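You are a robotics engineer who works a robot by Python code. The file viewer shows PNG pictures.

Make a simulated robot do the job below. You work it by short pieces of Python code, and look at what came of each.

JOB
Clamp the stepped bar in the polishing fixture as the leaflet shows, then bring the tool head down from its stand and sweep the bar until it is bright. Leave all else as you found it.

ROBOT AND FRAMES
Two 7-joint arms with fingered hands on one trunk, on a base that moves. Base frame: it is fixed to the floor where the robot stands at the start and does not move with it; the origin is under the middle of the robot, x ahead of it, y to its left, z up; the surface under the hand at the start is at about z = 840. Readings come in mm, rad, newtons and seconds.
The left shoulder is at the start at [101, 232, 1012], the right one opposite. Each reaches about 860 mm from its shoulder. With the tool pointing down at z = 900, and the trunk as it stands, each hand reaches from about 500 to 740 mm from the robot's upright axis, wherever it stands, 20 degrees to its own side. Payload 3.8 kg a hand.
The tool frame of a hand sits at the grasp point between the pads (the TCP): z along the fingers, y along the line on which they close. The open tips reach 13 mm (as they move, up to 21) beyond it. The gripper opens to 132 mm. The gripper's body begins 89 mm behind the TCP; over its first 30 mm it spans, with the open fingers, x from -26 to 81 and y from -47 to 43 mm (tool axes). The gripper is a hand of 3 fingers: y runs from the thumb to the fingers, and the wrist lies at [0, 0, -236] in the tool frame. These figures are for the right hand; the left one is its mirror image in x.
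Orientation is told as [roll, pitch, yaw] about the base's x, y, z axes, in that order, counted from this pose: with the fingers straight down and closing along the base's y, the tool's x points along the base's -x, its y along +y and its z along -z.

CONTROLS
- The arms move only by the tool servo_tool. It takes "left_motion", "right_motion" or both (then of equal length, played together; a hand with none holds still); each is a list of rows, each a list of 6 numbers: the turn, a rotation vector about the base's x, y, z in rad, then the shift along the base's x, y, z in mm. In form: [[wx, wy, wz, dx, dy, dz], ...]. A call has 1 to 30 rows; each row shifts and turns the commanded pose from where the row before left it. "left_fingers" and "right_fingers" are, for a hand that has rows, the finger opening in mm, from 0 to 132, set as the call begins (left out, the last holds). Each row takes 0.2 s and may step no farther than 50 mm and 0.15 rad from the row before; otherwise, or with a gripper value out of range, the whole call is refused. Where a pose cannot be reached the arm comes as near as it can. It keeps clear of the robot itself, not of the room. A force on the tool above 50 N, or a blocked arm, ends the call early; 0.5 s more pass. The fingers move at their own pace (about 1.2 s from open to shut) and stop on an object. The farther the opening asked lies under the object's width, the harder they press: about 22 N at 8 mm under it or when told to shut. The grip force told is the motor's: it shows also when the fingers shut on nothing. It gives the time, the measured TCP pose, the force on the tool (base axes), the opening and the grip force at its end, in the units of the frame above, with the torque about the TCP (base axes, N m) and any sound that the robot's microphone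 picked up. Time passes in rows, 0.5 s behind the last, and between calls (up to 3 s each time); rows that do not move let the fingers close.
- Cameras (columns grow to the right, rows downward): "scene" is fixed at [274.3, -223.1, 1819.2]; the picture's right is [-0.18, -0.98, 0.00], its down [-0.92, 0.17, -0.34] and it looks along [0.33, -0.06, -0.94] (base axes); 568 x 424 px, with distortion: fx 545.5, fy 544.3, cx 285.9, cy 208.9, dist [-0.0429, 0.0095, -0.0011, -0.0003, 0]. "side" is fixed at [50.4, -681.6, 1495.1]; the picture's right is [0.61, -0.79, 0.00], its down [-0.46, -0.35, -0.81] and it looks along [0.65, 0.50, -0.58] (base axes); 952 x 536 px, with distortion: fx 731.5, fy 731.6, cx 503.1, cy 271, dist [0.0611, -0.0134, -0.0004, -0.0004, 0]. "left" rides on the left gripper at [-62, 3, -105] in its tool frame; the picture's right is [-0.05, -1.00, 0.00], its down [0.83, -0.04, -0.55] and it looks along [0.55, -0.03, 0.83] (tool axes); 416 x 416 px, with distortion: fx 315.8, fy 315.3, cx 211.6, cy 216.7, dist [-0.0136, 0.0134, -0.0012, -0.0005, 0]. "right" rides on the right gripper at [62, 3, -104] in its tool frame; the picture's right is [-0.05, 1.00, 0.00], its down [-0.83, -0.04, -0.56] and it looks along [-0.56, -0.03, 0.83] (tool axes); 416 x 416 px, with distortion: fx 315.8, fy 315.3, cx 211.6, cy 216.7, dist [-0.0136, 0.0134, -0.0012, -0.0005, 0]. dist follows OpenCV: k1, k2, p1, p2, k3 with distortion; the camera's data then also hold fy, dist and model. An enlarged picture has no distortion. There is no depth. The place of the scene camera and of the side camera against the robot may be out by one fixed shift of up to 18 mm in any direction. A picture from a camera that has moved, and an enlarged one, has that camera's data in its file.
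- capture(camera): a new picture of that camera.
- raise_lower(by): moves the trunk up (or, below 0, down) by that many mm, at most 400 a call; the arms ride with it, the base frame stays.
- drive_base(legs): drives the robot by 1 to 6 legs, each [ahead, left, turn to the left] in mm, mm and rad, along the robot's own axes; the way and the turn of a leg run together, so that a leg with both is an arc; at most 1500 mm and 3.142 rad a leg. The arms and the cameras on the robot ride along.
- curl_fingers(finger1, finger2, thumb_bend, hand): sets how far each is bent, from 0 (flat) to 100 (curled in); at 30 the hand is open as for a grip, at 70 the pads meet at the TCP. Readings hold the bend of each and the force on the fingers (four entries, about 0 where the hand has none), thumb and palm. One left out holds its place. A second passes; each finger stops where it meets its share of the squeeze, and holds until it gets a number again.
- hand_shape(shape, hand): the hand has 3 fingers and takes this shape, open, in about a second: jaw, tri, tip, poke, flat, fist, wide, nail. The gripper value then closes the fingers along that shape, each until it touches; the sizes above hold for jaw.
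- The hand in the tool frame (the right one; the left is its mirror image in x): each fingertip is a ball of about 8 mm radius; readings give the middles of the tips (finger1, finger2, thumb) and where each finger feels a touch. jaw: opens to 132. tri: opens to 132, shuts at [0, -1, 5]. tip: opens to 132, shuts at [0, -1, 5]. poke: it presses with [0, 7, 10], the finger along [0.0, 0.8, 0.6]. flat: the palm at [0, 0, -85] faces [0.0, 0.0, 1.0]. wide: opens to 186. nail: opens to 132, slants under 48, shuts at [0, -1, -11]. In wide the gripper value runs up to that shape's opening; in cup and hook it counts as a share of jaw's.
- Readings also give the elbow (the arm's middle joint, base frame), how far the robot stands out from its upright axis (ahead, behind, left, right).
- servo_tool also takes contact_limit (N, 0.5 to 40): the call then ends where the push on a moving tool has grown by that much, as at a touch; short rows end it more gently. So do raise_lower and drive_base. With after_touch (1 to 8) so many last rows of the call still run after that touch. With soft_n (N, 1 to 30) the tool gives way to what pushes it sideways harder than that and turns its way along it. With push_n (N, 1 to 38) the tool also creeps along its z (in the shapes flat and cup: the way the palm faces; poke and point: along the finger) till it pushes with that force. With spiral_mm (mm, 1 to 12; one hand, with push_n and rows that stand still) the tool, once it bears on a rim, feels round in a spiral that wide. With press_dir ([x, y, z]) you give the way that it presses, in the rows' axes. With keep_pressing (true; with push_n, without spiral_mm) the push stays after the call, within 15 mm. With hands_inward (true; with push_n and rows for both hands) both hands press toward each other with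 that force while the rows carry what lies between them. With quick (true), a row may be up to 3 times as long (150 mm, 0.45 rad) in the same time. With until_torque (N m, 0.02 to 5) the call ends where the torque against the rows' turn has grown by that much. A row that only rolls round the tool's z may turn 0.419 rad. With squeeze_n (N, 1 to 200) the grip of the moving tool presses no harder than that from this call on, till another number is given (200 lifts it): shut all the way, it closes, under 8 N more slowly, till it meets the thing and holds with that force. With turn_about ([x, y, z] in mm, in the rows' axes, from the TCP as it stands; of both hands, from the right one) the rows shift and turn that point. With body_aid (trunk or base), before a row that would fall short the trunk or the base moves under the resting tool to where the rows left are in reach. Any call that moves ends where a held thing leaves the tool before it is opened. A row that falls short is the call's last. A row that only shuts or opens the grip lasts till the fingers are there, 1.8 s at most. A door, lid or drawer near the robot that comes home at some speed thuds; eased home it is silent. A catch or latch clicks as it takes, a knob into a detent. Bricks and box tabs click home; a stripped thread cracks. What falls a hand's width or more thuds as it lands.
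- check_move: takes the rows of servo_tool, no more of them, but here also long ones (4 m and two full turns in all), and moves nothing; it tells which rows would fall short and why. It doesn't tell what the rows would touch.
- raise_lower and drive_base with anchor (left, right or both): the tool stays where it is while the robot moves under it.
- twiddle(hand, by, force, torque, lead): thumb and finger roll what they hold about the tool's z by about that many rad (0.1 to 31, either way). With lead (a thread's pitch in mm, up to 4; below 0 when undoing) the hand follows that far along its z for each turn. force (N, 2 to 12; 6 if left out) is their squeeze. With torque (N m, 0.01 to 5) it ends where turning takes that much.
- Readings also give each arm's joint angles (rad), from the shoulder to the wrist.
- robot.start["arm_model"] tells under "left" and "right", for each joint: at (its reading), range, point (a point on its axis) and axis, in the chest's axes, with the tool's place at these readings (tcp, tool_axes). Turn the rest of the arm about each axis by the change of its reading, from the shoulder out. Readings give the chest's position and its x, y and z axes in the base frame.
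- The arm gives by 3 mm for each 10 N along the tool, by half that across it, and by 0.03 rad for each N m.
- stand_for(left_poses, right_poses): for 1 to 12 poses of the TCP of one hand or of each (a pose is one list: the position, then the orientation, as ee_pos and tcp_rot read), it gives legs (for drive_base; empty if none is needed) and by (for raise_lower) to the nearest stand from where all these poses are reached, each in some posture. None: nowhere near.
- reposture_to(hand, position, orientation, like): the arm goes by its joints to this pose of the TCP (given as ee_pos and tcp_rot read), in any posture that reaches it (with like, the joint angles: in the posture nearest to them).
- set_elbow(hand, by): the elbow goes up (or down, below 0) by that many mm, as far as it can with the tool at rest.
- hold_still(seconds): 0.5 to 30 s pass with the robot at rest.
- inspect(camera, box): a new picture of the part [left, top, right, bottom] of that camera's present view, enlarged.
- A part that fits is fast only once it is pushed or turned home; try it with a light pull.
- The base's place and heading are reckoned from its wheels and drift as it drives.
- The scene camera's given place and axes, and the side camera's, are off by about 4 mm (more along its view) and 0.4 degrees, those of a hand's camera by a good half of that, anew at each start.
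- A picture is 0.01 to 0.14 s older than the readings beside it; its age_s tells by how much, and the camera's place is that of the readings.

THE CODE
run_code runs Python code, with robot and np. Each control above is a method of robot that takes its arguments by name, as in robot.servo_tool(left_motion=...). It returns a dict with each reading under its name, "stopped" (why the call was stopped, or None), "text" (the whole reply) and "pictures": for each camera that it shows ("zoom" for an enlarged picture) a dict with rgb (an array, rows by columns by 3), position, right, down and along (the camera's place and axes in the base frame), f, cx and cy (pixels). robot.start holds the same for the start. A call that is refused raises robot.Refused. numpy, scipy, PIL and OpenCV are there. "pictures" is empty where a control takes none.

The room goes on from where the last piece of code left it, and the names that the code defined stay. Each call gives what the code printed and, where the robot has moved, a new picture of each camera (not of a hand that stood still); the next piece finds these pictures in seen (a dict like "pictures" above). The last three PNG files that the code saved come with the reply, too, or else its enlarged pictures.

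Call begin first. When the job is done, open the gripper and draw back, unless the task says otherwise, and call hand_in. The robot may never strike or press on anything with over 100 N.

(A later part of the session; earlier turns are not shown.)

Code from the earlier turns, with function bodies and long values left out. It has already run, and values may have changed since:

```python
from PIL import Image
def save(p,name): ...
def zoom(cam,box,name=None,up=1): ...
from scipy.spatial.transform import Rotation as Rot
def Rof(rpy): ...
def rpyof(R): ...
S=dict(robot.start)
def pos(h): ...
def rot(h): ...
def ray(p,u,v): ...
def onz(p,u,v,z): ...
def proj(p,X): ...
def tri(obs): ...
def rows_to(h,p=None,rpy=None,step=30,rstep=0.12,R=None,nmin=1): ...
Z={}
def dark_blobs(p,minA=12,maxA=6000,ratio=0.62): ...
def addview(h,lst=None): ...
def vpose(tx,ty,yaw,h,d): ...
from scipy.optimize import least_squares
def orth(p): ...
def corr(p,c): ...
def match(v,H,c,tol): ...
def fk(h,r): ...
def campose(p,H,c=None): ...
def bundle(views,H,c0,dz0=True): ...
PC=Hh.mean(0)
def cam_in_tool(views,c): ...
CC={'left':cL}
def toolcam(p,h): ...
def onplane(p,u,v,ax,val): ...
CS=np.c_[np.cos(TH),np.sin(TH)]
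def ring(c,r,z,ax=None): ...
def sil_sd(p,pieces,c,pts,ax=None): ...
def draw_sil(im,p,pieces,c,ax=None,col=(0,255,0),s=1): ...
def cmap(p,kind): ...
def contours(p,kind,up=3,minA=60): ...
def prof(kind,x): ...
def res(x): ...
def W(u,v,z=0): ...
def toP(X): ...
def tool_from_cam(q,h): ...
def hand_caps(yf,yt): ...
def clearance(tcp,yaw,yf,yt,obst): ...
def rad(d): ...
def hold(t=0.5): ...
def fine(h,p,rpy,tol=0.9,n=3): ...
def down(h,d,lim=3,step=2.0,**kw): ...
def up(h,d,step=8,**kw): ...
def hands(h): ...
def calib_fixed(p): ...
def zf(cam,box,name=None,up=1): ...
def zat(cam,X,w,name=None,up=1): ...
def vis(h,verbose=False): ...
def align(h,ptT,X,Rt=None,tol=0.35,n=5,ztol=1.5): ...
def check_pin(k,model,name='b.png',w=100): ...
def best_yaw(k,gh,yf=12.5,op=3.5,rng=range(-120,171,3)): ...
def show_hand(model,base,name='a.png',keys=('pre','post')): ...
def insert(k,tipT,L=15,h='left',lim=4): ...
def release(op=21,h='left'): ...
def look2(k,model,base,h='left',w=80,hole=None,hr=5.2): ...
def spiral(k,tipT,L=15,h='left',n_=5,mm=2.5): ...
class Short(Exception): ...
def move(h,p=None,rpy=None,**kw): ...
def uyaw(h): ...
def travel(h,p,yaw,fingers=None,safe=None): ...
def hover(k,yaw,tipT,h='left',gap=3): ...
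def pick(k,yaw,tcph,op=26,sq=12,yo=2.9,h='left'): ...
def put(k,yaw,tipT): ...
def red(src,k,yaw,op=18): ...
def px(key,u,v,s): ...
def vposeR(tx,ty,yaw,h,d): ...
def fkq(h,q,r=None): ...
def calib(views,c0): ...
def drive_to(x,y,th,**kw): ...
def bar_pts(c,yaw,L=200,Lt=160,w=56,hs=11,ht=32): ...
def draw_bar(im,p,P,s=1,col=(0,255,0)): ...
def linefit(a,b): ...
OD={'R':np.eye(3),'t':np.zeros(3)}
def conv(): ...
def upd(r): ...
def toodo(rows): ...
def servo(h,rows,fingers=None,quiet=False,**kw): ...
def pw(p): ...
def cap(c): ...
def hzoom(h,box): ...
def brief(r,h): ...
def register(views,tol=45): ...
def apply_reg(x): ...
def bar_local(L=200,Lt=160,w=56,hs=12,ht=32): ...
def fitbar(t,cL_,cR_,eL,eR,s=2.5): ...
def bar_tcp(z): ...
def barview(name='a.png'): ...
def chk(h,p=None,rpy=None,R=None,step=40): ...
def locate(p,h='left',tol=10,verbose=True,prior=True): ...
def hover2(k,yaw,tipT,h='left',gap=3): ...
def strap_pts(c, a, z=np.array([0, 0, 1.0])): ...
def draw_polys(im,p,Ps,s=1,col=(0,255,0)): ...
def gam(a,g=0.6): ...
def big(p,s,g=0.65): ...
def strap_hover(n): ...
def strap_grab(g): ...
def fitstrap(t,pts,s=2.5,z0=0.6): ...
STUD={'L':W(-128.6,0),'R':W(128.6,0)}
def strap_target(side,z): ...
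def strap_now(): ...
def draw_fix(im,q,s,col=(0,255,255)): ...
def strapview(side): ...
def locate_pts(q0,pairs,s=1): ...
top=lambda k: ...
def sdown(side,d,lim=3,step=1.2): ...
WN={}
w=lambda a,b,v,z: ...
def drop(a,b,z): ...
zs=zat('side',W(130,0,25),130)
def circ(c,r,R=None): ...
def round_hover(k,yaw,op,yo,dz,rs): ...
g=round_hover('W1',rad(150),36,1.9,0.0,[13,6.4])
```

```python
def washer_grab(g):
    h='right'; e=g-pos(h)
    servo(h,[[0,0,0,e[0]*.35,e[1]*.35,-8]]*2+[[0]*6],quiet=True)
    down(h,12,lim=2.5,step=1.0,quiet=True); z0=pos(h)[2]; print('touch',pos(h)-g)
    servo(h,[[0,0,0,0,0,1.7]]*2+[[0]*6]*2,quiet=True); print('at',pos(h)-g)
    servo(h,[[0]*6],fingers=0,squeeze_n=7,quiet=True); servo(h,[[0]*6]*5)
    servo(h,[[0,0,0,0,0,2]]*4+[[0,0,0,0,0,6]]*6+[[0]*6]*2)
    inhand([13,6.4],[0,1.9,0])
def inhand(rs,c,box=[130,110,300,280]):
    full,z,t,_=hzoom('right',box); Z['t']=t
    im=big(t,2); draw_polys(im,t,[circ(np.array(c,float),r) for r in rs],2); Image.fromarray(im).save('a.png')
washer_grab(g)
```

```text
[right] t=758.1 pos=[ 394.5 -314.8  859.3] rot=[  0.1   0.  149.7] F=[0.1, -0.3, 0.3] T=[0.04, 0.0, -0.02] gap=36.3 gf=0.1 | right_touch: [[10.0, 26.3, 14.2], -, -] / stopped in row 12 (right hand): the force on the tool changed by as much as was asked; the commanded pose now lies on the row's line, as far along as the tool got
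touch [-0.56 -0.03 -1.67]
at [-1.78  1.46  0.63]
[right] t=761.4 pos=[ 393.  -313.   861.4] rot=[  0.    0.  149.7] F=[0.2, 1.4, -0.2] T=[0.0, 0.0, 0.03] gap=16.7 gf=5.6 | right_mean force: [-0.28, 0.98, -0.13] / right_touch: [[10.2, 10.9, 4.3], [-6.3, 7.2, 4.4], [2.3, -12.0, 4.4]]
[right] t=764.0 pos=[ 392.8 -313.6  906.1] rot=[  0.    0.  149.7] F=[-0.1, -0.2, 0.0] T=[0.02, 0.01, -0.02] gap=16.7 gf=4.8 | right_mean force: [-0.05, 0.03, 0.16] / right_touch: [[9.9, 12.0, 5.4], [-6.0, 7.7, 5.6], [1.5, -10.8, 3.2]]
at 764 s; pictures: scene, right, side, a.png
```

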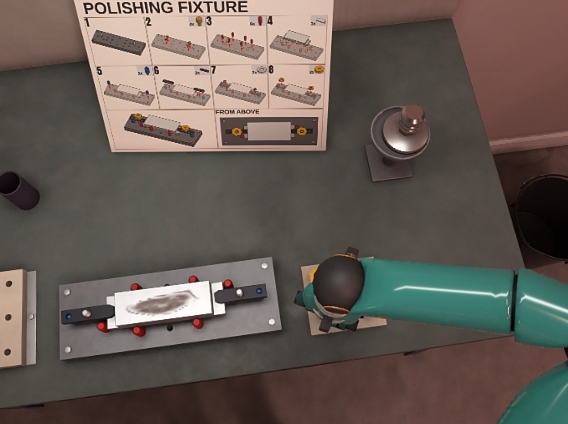

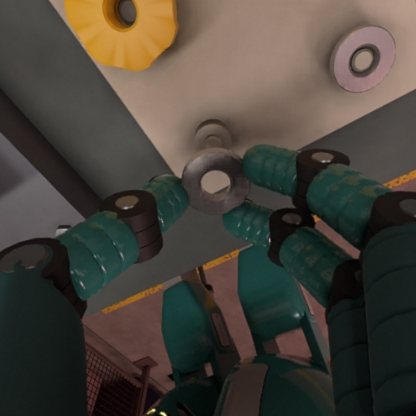

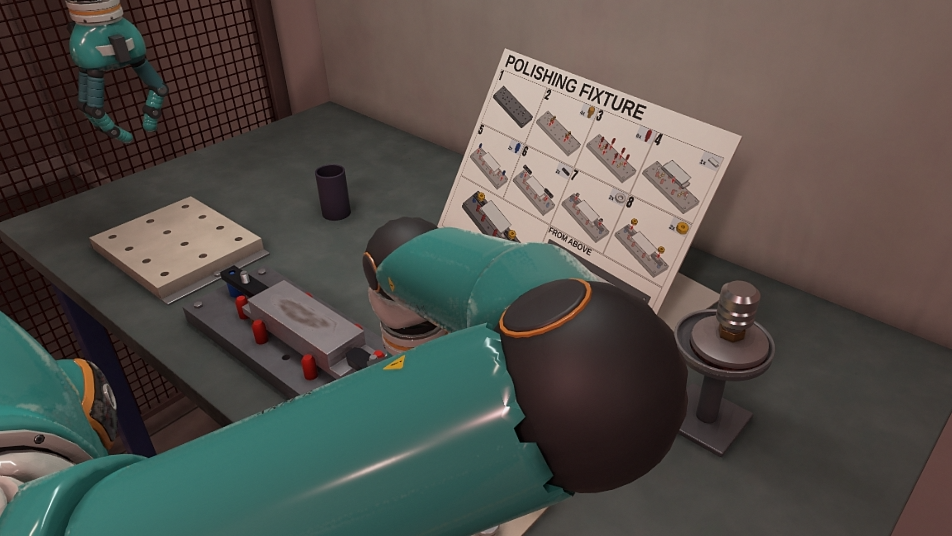

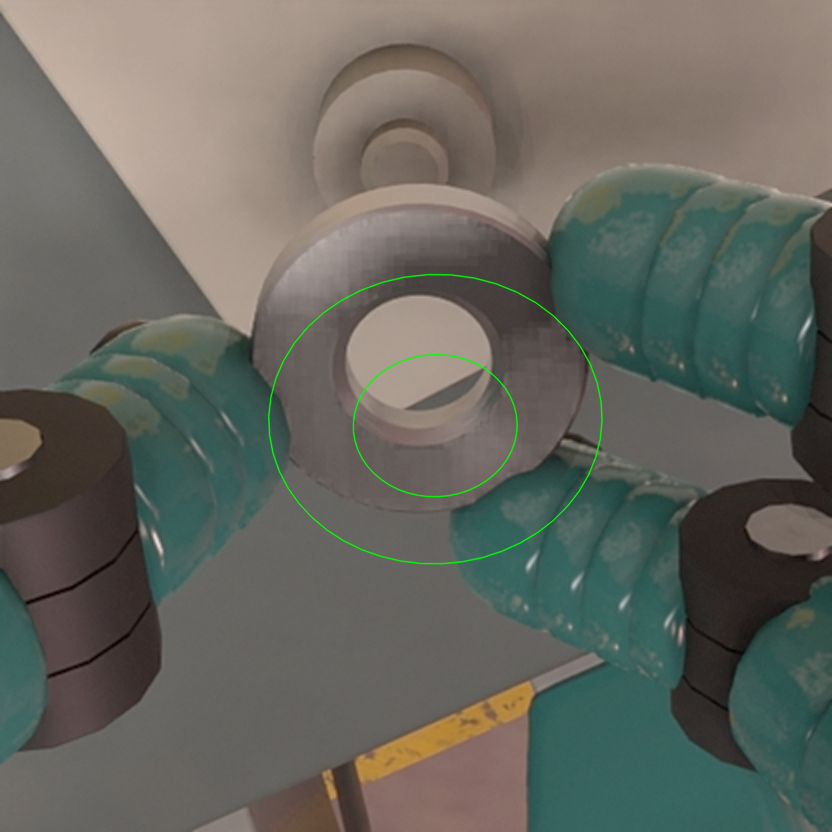

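```python
def fitcirc(t,pts,r,s=2,z0=0.0,tilt=0.05,sz=1.0):
    uv=(np.array(pts,float)+.5)/s-.5
    def res(x):
        R=Rot.from_rotvec([x[3],x[4],0]).as_matrix(); n=R[:,2]; o=[]
        for u,v in uv:
            O,d=ray(t,u,v); X=O+d*((x[:3]-O)@n)/(d@n); o.append((np.linalg.norm(X-x[:3])-r)/0.12)
        return np.r_[o,(x[2]-z0)/sz,x[3]/tilt,x[4]/tilt]
    s_=least_squares(res,[0,2,z0,0,0]); x=s_.x; print(x[:3],x[3:]*57.3,np.round(s_.fun,1))
    return x[:3],Rot.from_rotvec([x[3],x[4],0]).as_matrix()
wc,wR=fitcirc(Z['t'],[(421,205),(330,232),(275,290),(256,355),(302,474),(360,503),(420,511),(560,448),(587,375),(520,238),(552,274)],13,z0=0.5)
im=big(Z['t'],2); draw_polys(im,Z['t'],[circ(wc,13,wR),circ(wc,6.8,wR),circ(wc+wR[:,2]*5,13,wR)],2); Image.fromarray(im).save('a.png')
```

```text
[4.04 0.96 2.08] [-0.19 -3.  ] [ 2.2  0.4 -1.4 -1.8  2.7 -0.4 -2.2  1.3  0.1  0.2 -2.9  1.6 -0.1 -1. ]
at 764 s; pictures: a.png
```

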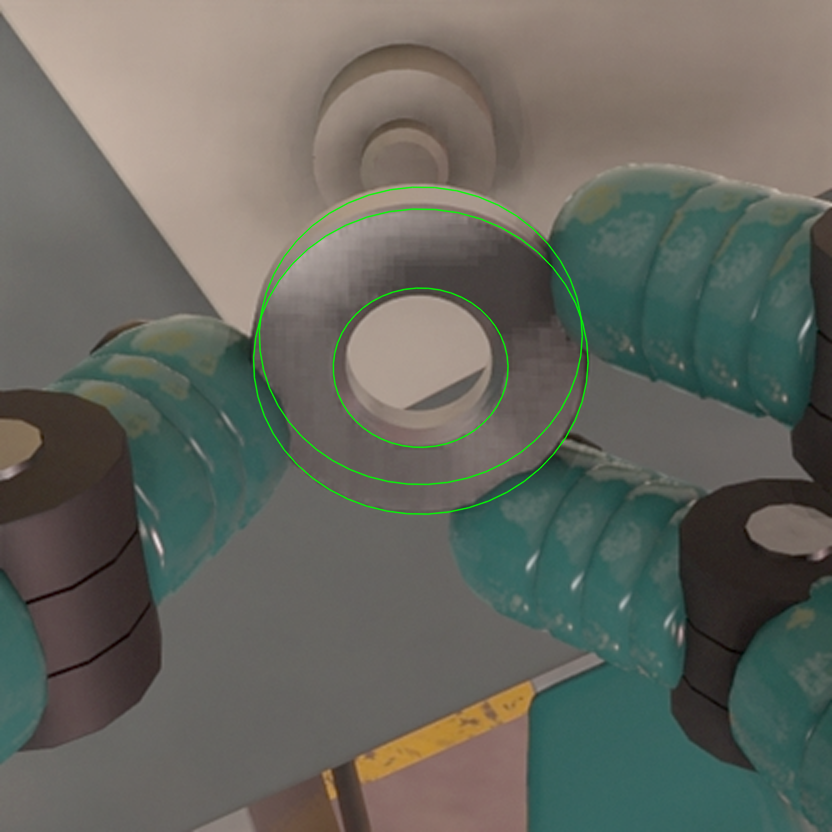

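```python
wc=np.array([4.3,1.0,1.3])
def ring_hover(side,yaw,c,thick,z,safe=975):
    R=Rof([0,0,yaw]); p_=STUD[side]+[0,0,z+thick]-R@c
    travel('right',p_,yaw,safe=safe)
    move('right',p_,[0,0,yaw],step=12); hold(); ring_view(side,c,thick)
def ring_view(side,c,thick):
    q=corr(cap('right'),CC['right']); im=big(q,2.3); draw_fix(im,q,2.3); Image.fromarray(im).save('a.png'); Z['q']=q
    print('bottom at',toP(pos('right')+Rof(rot('right'))@c)-toP(STUD[side])-[0,0,thick])
ring_hover('L',rad(267),wc,5,56)
```

```text
OFF by 316.8
[right] t=767.2 pos=[ 407.9 -235.5  975.3] rot=[ -0.2   0.  173.1] F=[0.6, 0.4, -0.2] T=[-0.01, -0.06, 0.0] gap=16.7 gf=5.3 | right_touch: [[10.8, 11.9, 3.9], [-5.5, 7.1, 5.1], [1.8, -11.0, 4.2]] / right hand out of reach, approached as far as the arm can: row 5 (row 5: joint 2 at its end (1 is at the shoulder); short by 27.0 mm and 0.14 rad)
Traceback (most recent call last):
  File "code86", line 10, in <module>
    ring_hover('L',rad(267),wc,5,56)
    ~~~~~~~~~~^^^^^^^^^^^^^^^^^^^^^^
  File "code86", line 5, in ring_hover
    travel('right',p_,yaw,safe=safe)
    ~~~~~~^^^^^^^^^^^^^^^^^^^^^^^^^^
  File "code33", line 17, in travel
    return move(h,t,[0,0,yaw],fingers=fingers,step=30,rstep=0.14)
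  File "code33", line 7, in move
    if p is not None and not r.get('stopped') and np.linalg.norm(pos(h)-p)>8: raise Short('off')
                                                                              ^^^^^^^^^^^^^^^^^^
Short: off
at 767 s; pictures: scene, right, side
```

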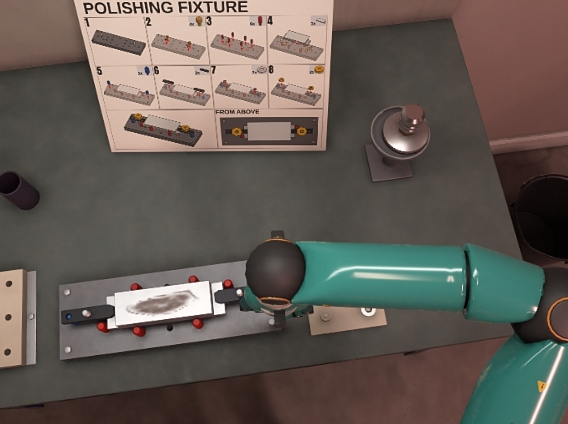

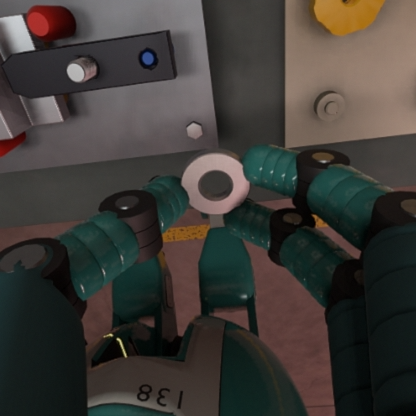

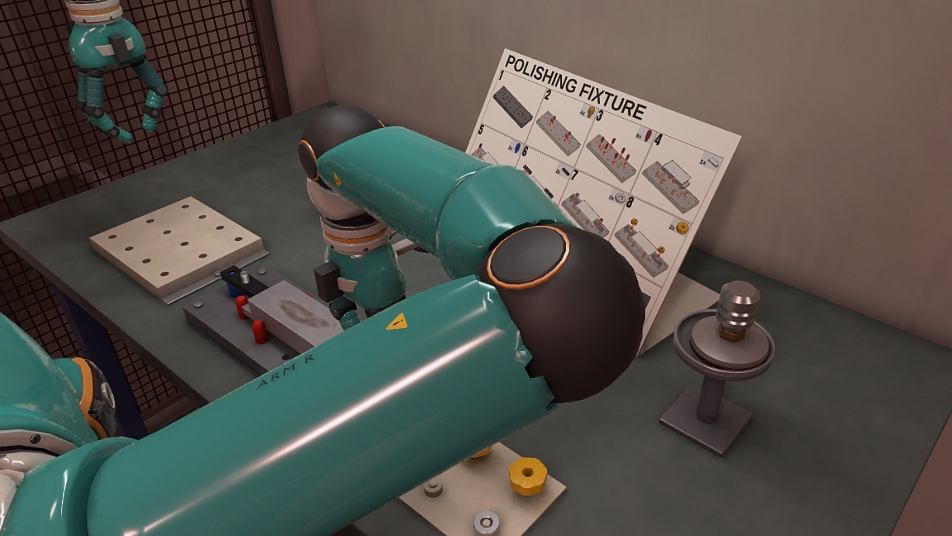

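```python
print(S['right_joint angles'],S['right_elbow'],S['chest position'])
```

```text
[-0.934, 2.562, 1.602, 2.047, -1.223, 1.433, -0.141] [301.4, -521.2, 1241.9] [51.2, -105.0, 1118.5]
at 767 s; pictures: none, as the robot has not moved
```

```python
def repost(h,p,yaw,like):
    pr=OD['R'].T@(np.array(p,float)-OD['t']); rr=rpyof(OD['R'].T@Rof([0,0,yaw]))
    r=upd(robot.reposture_to(hand=h,position=list(map(float,pr)),orientation=list(map(float,rr)),like=like)); brief(r,h); print(S[h+'_joint angles'])
move('right',[405,-330,1100],[0,0,rad(160)],step=20)
repost('right',[420,-330,1100],rad(160),[2.21,1.53,-1.3,2.0,-1.1,1.8,-0.3])
inhand([13,6.8],wc)
```

```text
OFF by 4.4
[right] t=769.9 pos=[ 404.3 -333.5 1102.6] rot=[  0.4   0.2 160.1] F=[0.1, 0.1, -1.0] T=[-0.02, 0.01, -0.03] gap=16.8 gf=5.0 | right_mean force: [-0.27, 0.11, -0.15] / right_touch: [[10.1, 11.2, 5.0], [-6.3, 7.1, 5.2], [2.2, -11.6, 3.6]]
Traceback (most recent call last):
  File "code88", line 6, in <module>
    repost('right',[420,-330,1100],rad(160),[2.21,1.53,-1.3,2.0,-1.1,1.8,-0.3])
    ~~~~~~^^^^^^^^^^^^^^^^^^^^^^^^^^^^^^^^^^^^^^^^^^^^^^^^^^^^^^^^^^^^^^^^^^^^^
  File "code88", line 4, in repost
    r=upd(robot.reposture_to(hand=h,position=list(map(float,pr)),orientation=list(map(float,rr)),like=like)); brief(r,h); print(S[h+'_joint angles'])
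          ~~~~~~~~~~~~~~~~~~^^^^^^^^^^^^^^^^^^^^^^^^^^^^^^^^^^^^^^^^^^^^^^^^^^^^^^^^^^^^^^^^^^^^^^^^^^^^^^^
Refused: it found no way there; nothing moved
at 770 s; pictures: scene, right, side
```

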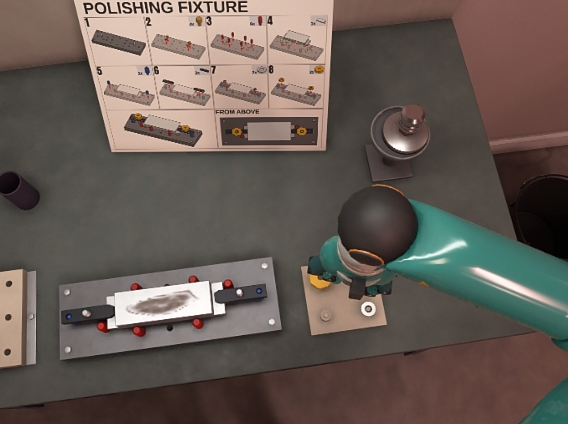

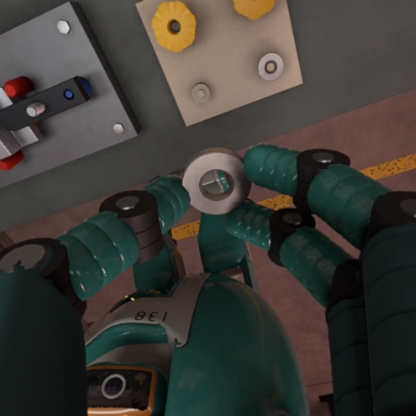

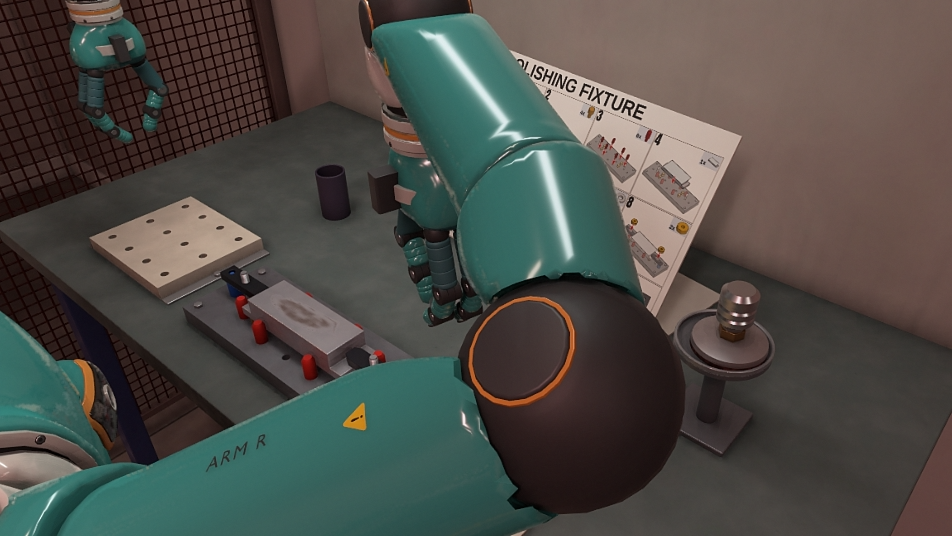

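```python
print(S['right_joint angles'])
move('right',[360,-450,1120],[0,0,rad(150)],step=20); print(S['right_joint angles'],S['right_elbow'])
for tgt,like in [([400,-390,1120],[2.2,1.6,-1.3,2.0,-1.1,1.8,-0.2]),([360,-450,1120],[2.0,1.9,-1.0,2.0,-1.1,1.8,-0.2])]:
    try:
        repost('right',tgt,rad(150),like); break
    except robot.Refused as e: print(e)
```

```text
[-0.661, 2.307, 1.595, 1.909, -1.002, 1.744, -0.192]
[-0.564, 1.97, 1.552, 1.953, -1.011, 1.922, -0.246] [149.1, -635.0, 1239.2]
it found no way there; nothing moved
[right] t=778.5 pos=[ 360.9 -449.4 1119.3] rot=[  0.1  -0.1 150.1] F=[0.0, -0.9, -0.3] T=[0.0, -0.02, 0.02] gap=16.9 gf=4.8 | right_touch: [[10.5, 11.5, 4.9], [-5.7, 6.6, 4.4], [2.4, -10.1, 4.0]]
[-1.18, 1.981, 2.159, 1.963, -1.066, 1.95, -0.236]
at 779 s; pictures: scene, right, side
```

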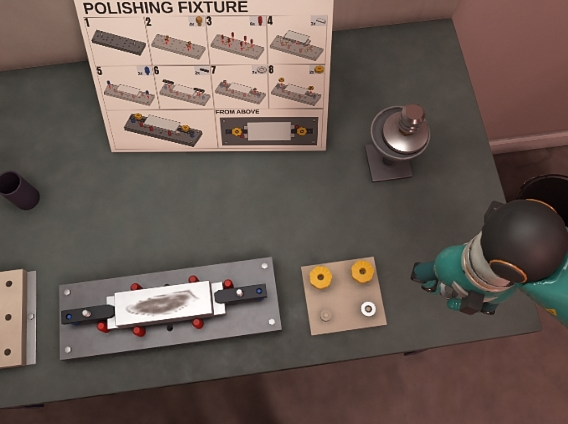

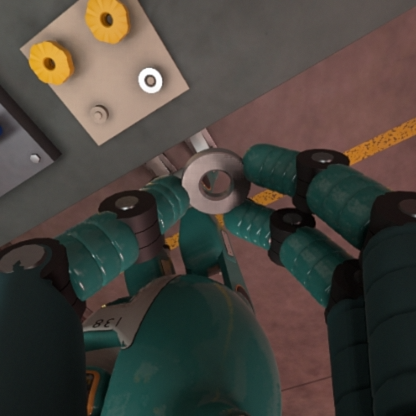

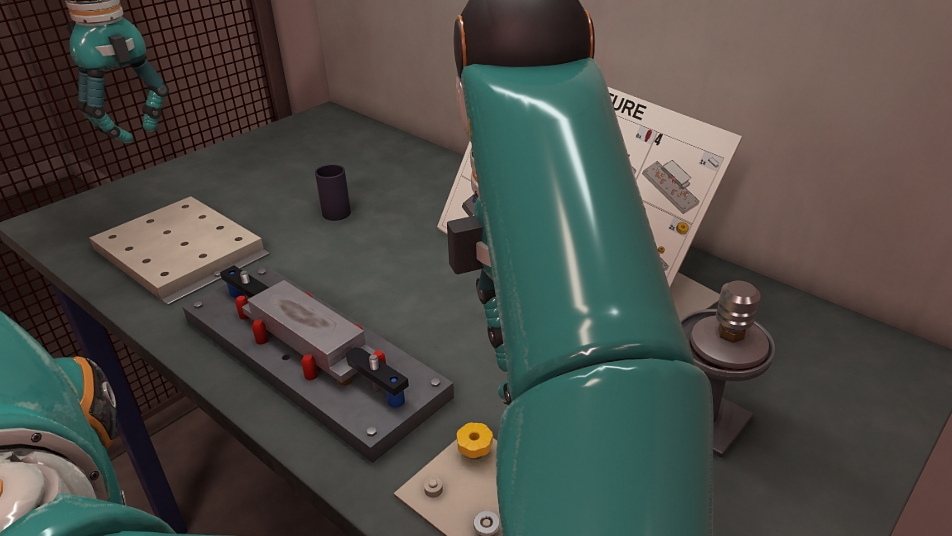

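```python
def repq(h,q):
    p,R,_=fkq(h,q); rr=rpyof(R); print('to',p,rr*57.3)
    try:
        r=upd(robot.reposture_to(hand=h,position=list(map(float,p)),orientation=list(map(float,rr)),like=list(map(float,q)))); print('  ->',S[h+'_joint angles'],pos(h),r['stopped'],r[h+'_finger_gap']); return True
    except robot.Refused as e: print('  ',e); return False
q=np.array(S['right_joint angles'])
for j1,j2 in [(-0.3,2.1),(0.5,2.1),(1.3,1.9),(2.1,1.7)]:
    qq=q.copy(); qq[0]=j1; qq[1]=j2; qq[2]=0.95-j1; qq[5]=1.85
    print(j1,fkq('right',qq)[0],rpyof(fkq('right',qq)[1])*57.3)
```

```text
-0.3 [ 385.18 -437.47 1122.67] [  3.84   6.05 151.33]
0.5 [ 380.84 -485.3  1145.05] [  3.68  10.74 142.24]
1.3 [ 395.13 -483.64 1116.47] [ -4.99   2.34 141.44]
2.1 [ 418.9  -421.6  1115.93] [ -2.71   0.16 152.05]
at 779 s; pictures: none, as the robot has not moved
```

```python
for j1,j2 in [(-0.3,2.1),(0.5,2.1),(1.3,1.9),(2.1,1.7)]:
    qq=q.copy(); qq[0]=j1; qq[1]=j2; qq[2]=0.95-j1; qq[5]=1.85
    if not repq('right',qq): break
    if abs(S['right_joint angles'][0]-j1)>0.6: break
```

```text
to [ 385.18 -437.47 1122.67] [  3.84   6.05 151.33]
  -> [-0.243, 2.108, 1.187, 1.955, -1.052, 1.841, -0.244] [ 387.95 -428.8  1122.4 ] None 16.9
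to [ 380.87 -485.29 1144.69] [  3.7   10.72 142.25]
  -> [0.471, 2.098, 0.483, 1.957, -1.07, 1.855, -0.237] [ 384.31 -477.25 1144.3 ] None 16.9
to [ 395.25 -483.84 1116.19] [ -4.97   2.32 141.44]
  -> [1.196, 1.866, -0.225, 1.957, -1.086, 1.88, -0.216] [ 397.89 -475.19 1115.7 ] None 16.9
to [ 418.  -422.  1117.1] [ -2.81   0.35 152.05]
  -> [2.004, 1.688, -1.03, 1.958, -1.072, 1.876, -0.225] [ 421.27 -412.82 1116.7 ] None 16.9
at 787 s; pictures: scene, right, side
```

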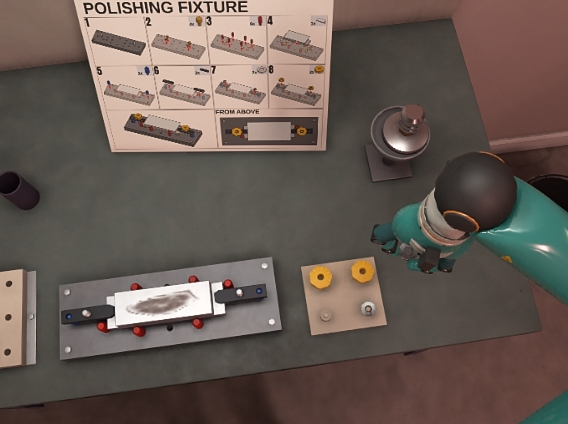

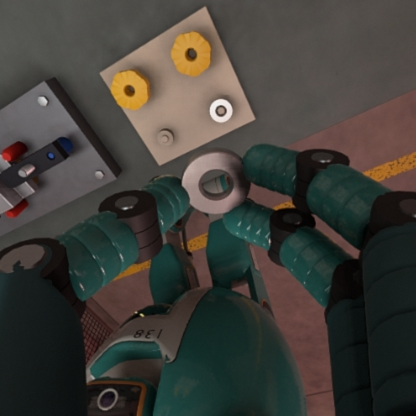

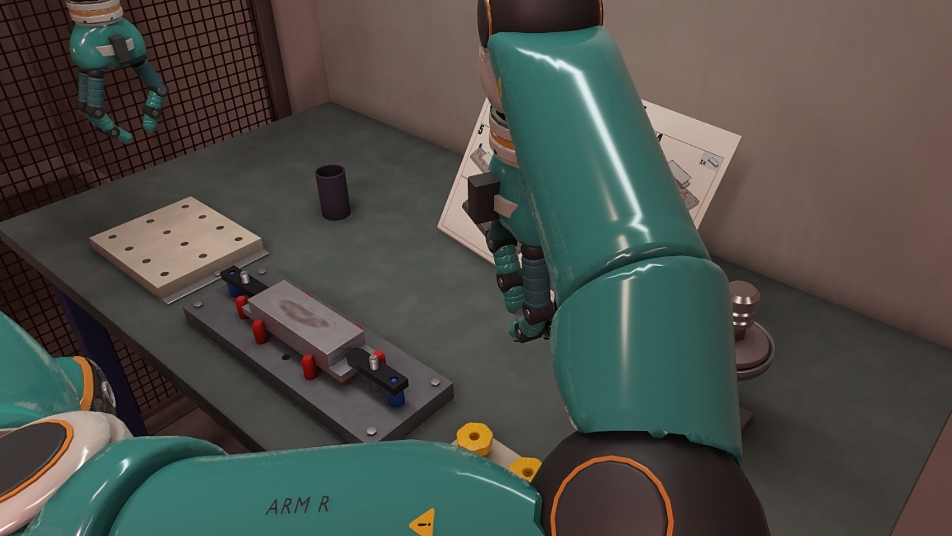

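```python
move('right',[450,-230,1020],[0,0,rad(180)]); print(S['right_joint angles'])
ring_hover('L',rad(267),wc,5,57,safe=990); print(S['right_joint angles'])
full,z,t,_=hzoom('right',[130,110,300,280]); Z['t']=t
im=big(t,2); draw_polys(im,t,[circ(wc,13,wR)],2); Image.fromarray(im).save('b.png')
```

```text
[1.976, 1.138, -1.15, 1.998, -1.264, 1.696, -0.216]
bottom at [ 0.32 -1.27 55.63]
[2.061, 0.168, -1.262, 1.175, -1.517, 1.613, -1.634]
at 796 s; pictures: scene, right, side, a.png, b.png
```

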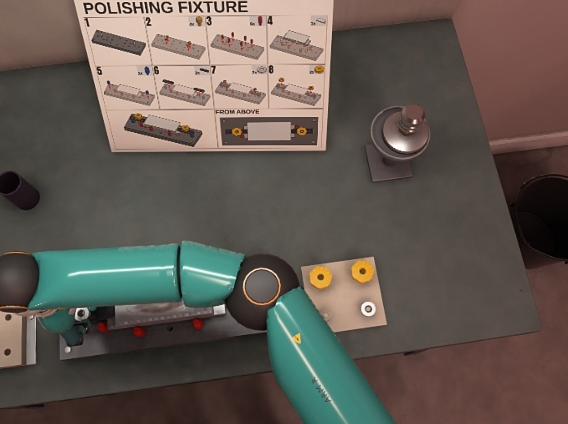

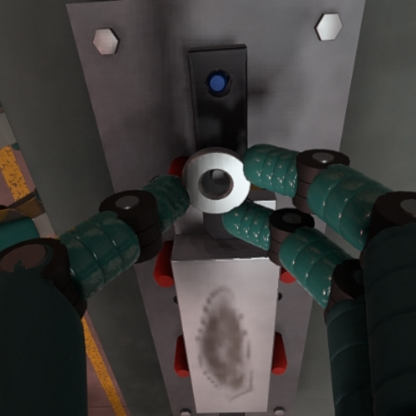

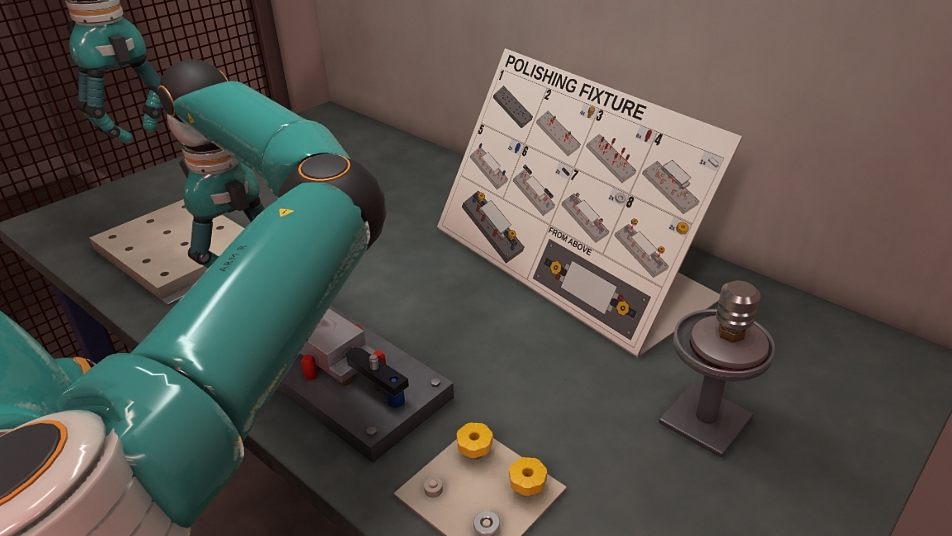

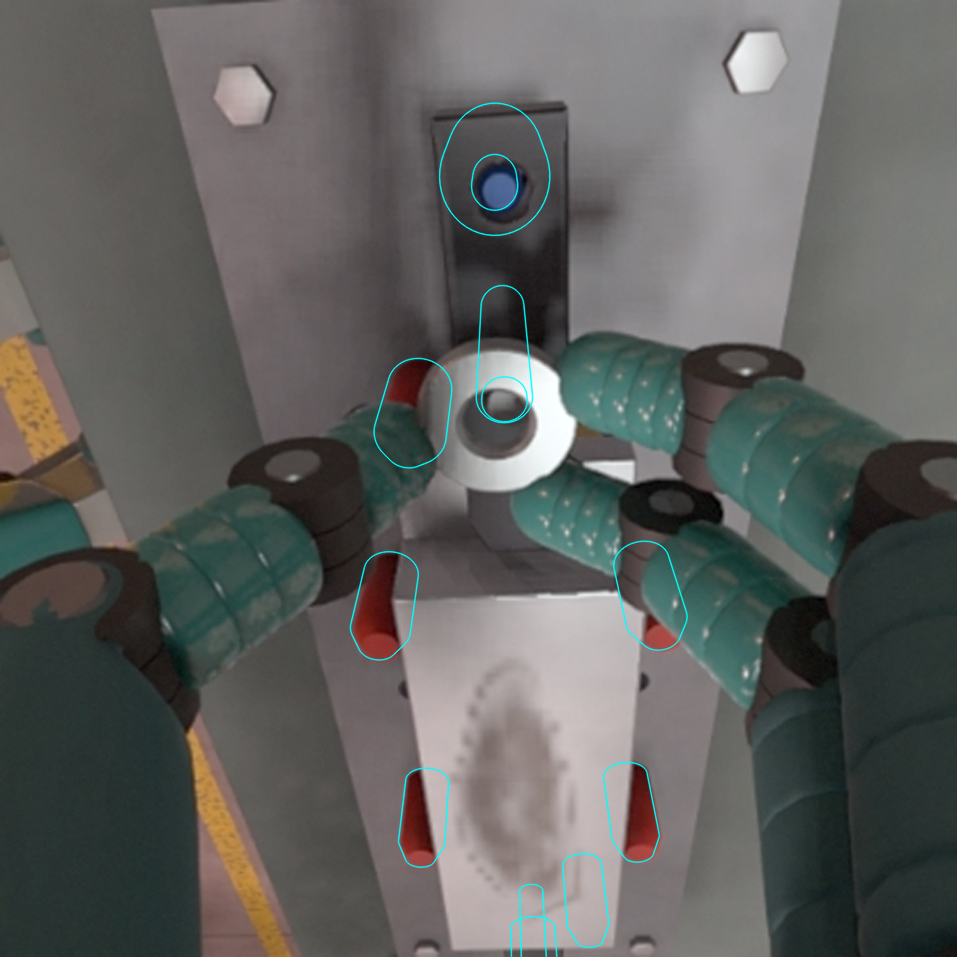

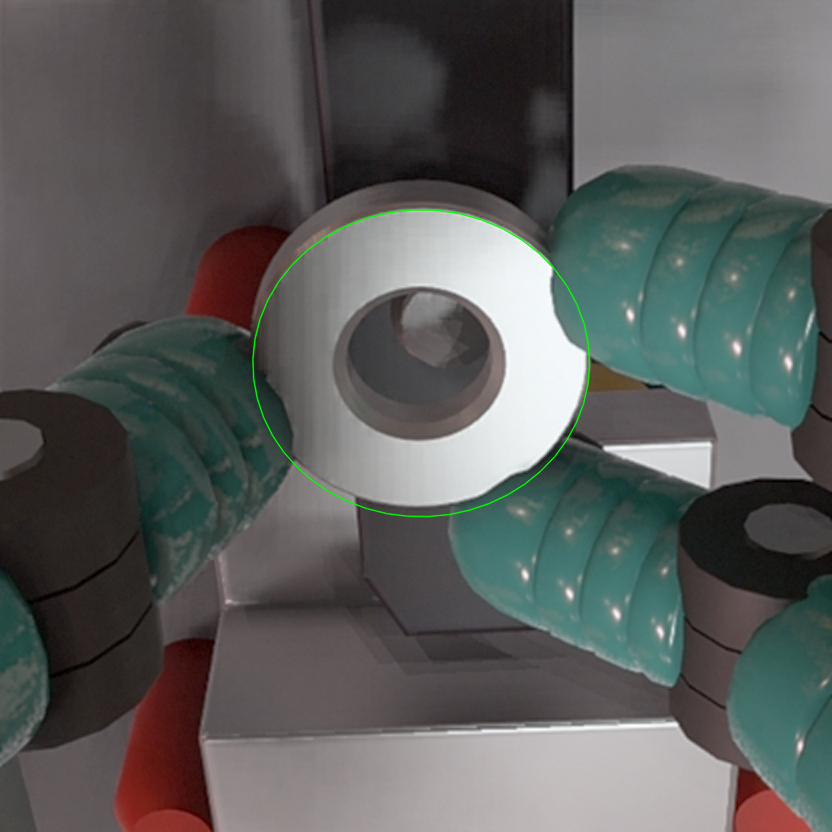

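```python
def tp_(u,v,z,s=2): return onz(Z['t'],(u+.5)/s-.5,(v+.5)/s-.5,z)
zst=pos('right')[2]-(PC[2]+51)
a=tp_(443,314,zst); b=tp_(419.5,363,1.3); print(a,b)
wc=b
dd=Rof(rot('right'))@np.r_[(a-b)[:2],0]; print(dd)
servo('right',[[0,0,0,dd[0],dd[1],-2],[0]*6,[0]*6],quiet=True)
def rdown(side,c,thick,d,lim=2.5,step=1.0):
    r=down('right',d,lim=lim,step=step,quiet=True); z=toP(pos('right')+Rof(rot('right'))@c)-toP(STUD[side])-[0,0,thick]; print('bottom at',z); return r,z
r,z=rdown('L',wc,5,17)
inhand([13],wc)
```

```text
[ 4.39  2.92 10.95] [5.02 0.95 1.3 ]
[ 1.93 -0.73 -0.01]
[right] t=799.7 pos=[464.1  76.4 917.1] rot=[ -0.3  -0.2 -93. ] F=[-0.5, -0.9, 0.3] T=[-0.04, -0.04, 0.0] gap=17.9 gf=2.8 | right_touch: [[10.4, 12.2, 3.7], -, [1.5, -11.5, 4.4]] / stopped in row 12 (right hand): the force on the tool changed by as much as was asked; the commanded pose now lies on the row's line, as far along as the tool got
bottom at [-0.64  1.08 44.13]
at 800 s; pictures: scene, right, side, a.png
```

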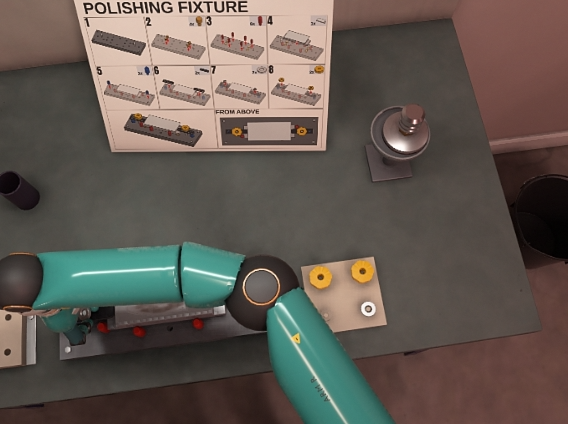

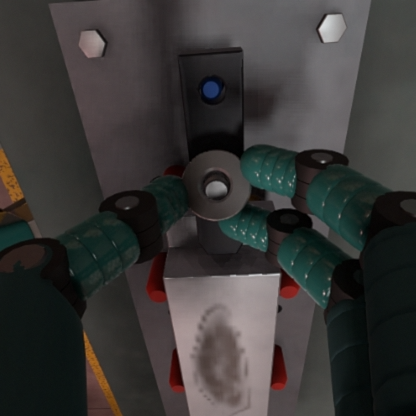

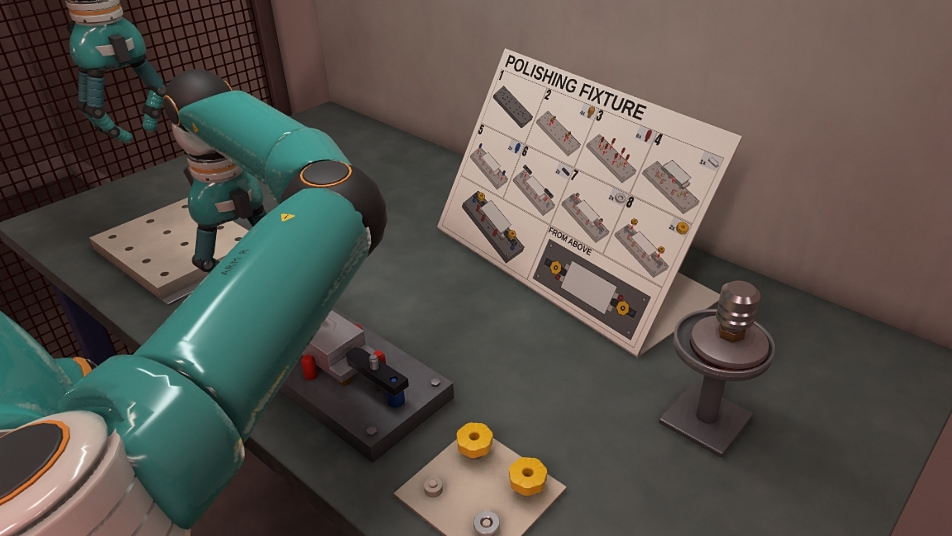

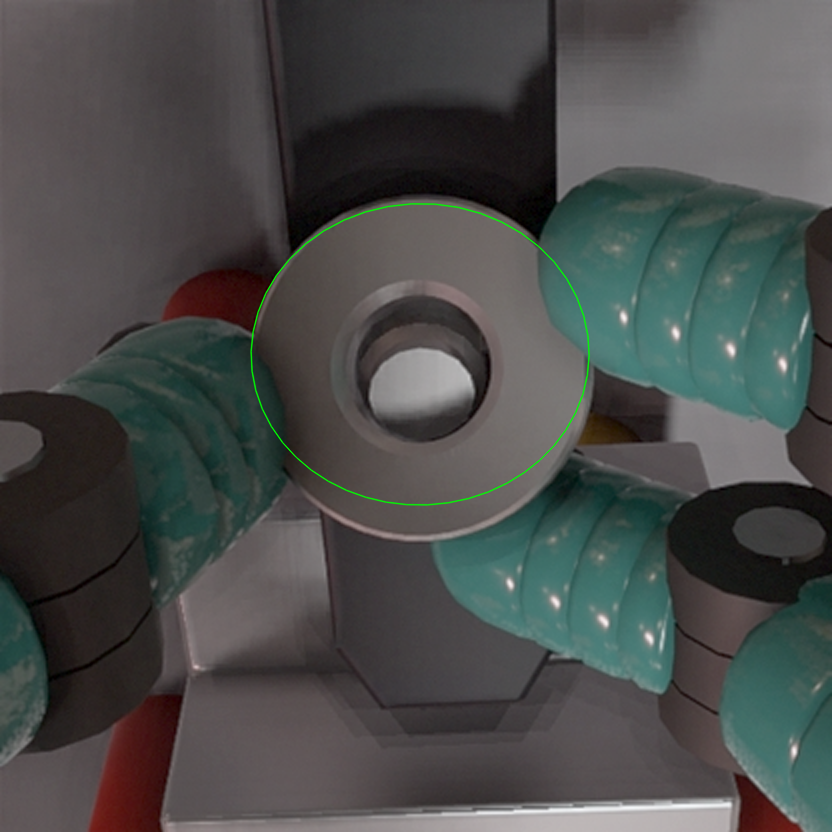

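```python
c_,R_=fitcirc(Z['t'],[(420,199),(255,345),(300,487),(350,524),(420,540),(490,520),(548,478),(590,380),(310,240),(520,232)],13,z0=0.5,tilt=0.5)
zst=pos('right')[2]-(PC[2]+51); print('stud',tp_(422,393,zst),tp_(422,348,zst),tp_(369,393,zst),tp_(476,393,zst))
hands('right')
zs=zat('scene',STUD['L']+[0,0,48],95); Image.fromarray(big(zs,1.7)).save('b.png')
```

```text
[4.64 1.14 0.56] [  6.67 -23.1 ] [-0.  -0.6 -0.5  0.5  1.2 -1.5 -0.2  0.9  0.8 -0.7  0.1  0.2 -0.8]
stud [ 3.4   1.06 -0.55] [ 7.25  1.24 -0.55] [ 3.61 -3.   -0.55] [ 3.19  5.19 -0.55]
{'finger_gap': 17.9, 'shape': 'tip', 'bend': [65.0, 70.0, 64.0], 'finger forces': [1.1, 0.1, 0.1, 0.0, 1.6, 0.0], 'fingertips': [[12.1, 17.3, 4.2], [-12.2, 8.4, 3.9], [0.4, -18.2, 3.9]], 'touch': [[10.4, 12.2, 3.7], None, [1.5, -11.5, 4.4]]}
at 800 s; pictures: b.png
```

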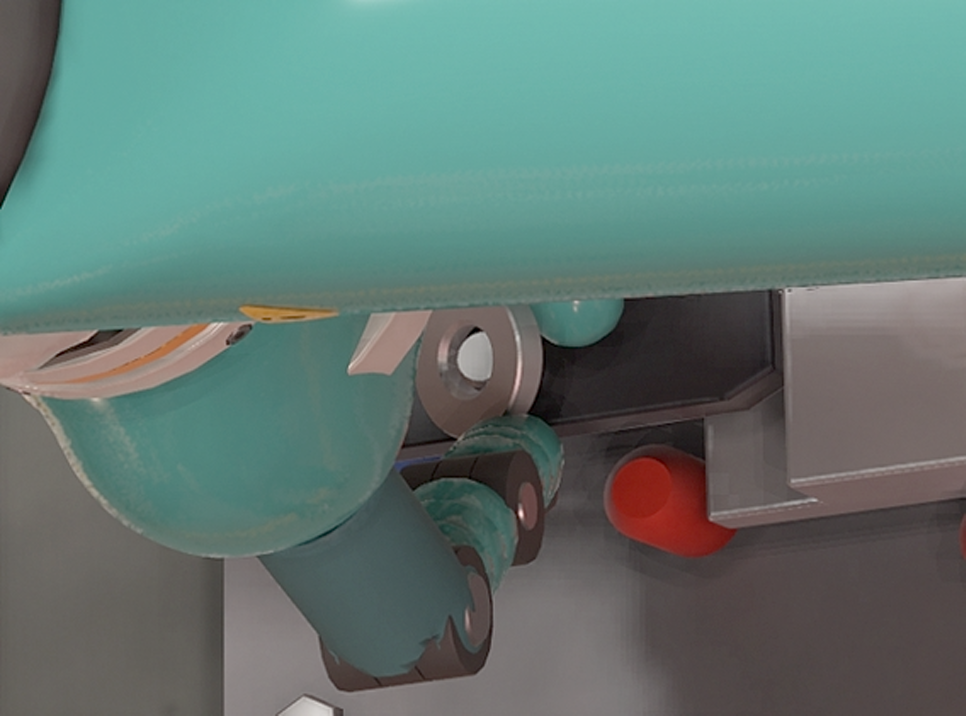

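```python
servo('right',[[0]*6]*4,fingers=36); hold(1)
inhand([13],wc)
zs=zat('scene',STUD['L']+[0,0,48],95); Image.fromarray(big(zs,1.7)).save('b.png')
```

```text
[right] t=801.5 pos=[464.1  76.4 917.1] rot=[ -0.3  -0.2 -93. ] F=[0.0, 0.3, 0.8] T=[0.0, -0.01, -0.05] gap=36.2 gf=0.0 | right_mean force: [-0.06, -0.3, 0.1]
at 802 s; pictures: scene, right, side, a.png, b.png
```

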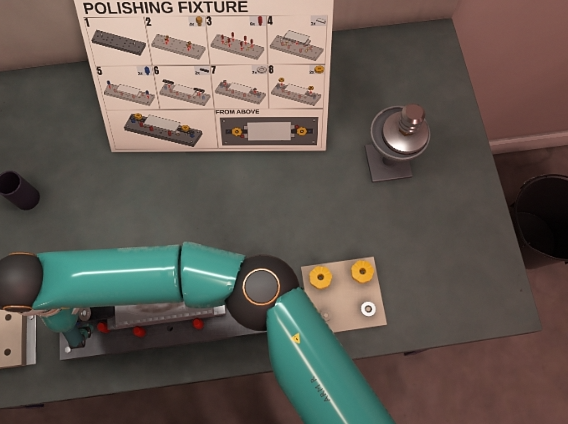

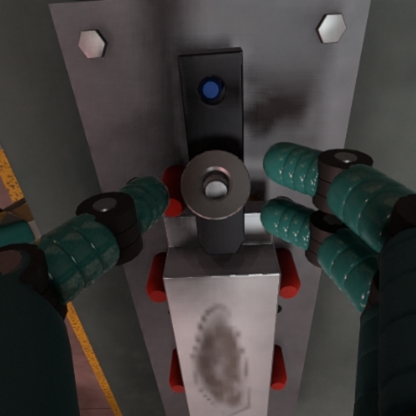

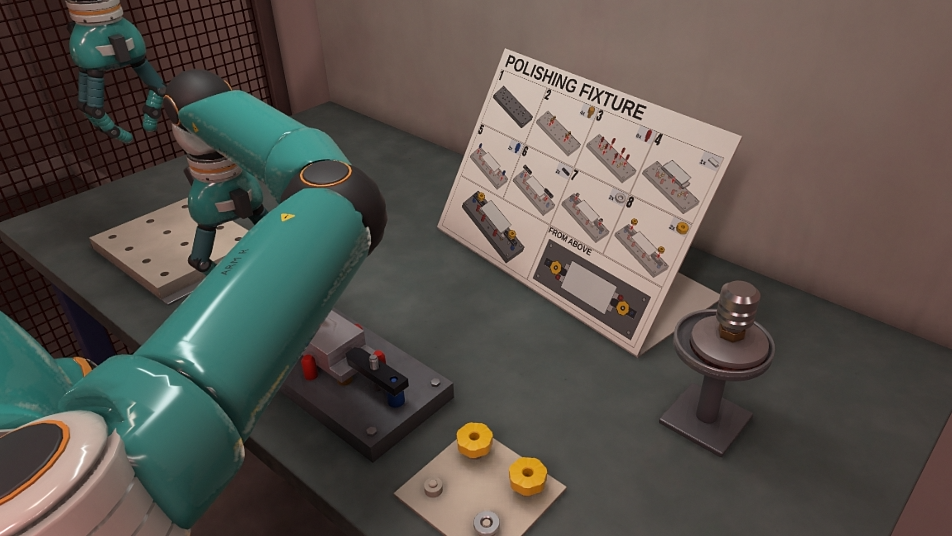

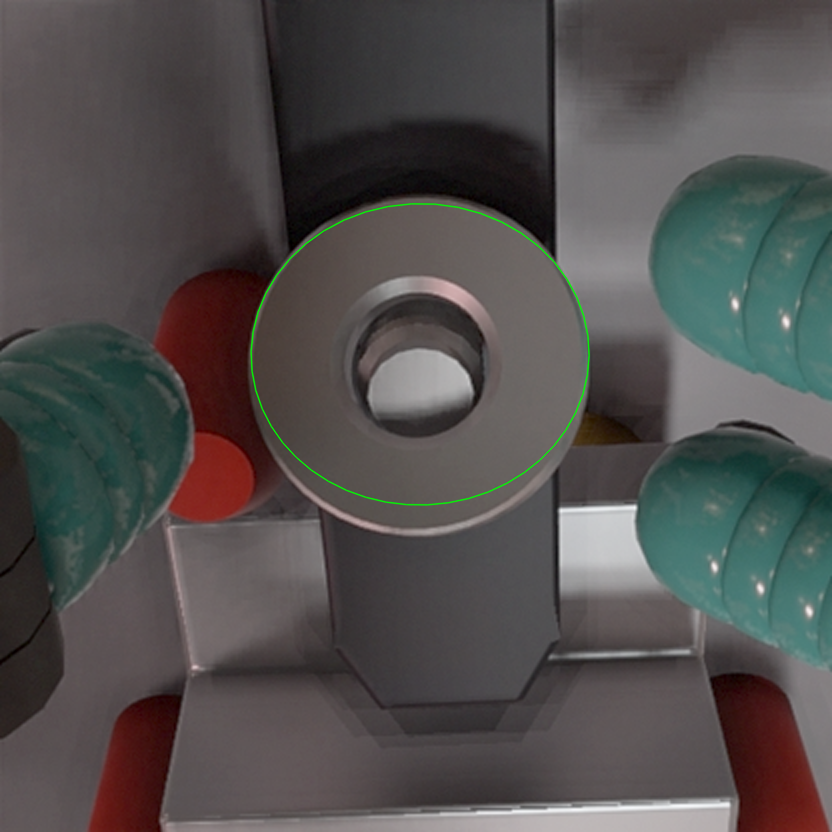

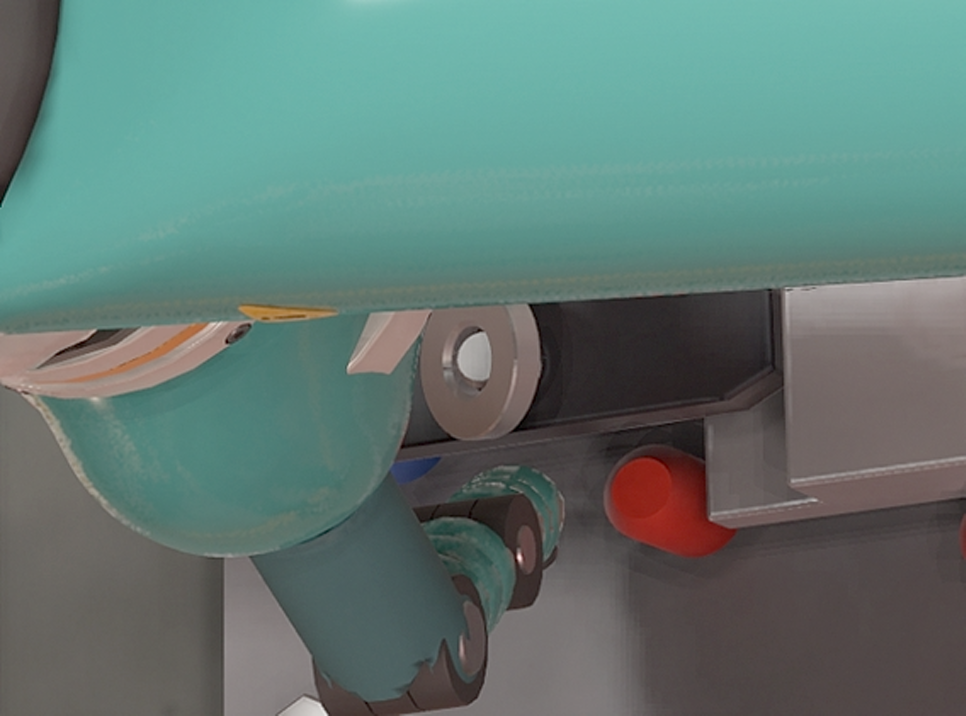

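```python
Rr=Rof(rot('right'))
servo('right',[[0,0,0,0,0,7]]*3+[[0]*6],quiet=True)
dd=Rr@np.array([3.4,-25.2,0])
servo('right',[[0,0,0,dd[0]/3,dd[1]/3,0]]*3+[[0]*6]*2,quiet=True); print(pos('right'))
inhand([],wc,box=[200,110,370,280]); 
r=down('right',pos('right')[2]-926,lim=3,step=0.8); hold()
full,z,t,_=hzoom('right',[200,110,370,280]); Image.fromarray(big(t,2)).save('b.png')
```

```text
[439.93  79.92 939.2 ]
[right] t=808.3 pos=[439.4  81.3 926. ] rot=[ -0.3  -0.2 -93. ] F=[0.2, 0.5, -0.1] T=[0.0, 0.0, -0.02] gap=36.1 gf=0.1
at 809 s; pictures: scene, right, side, a.png, b.png
```

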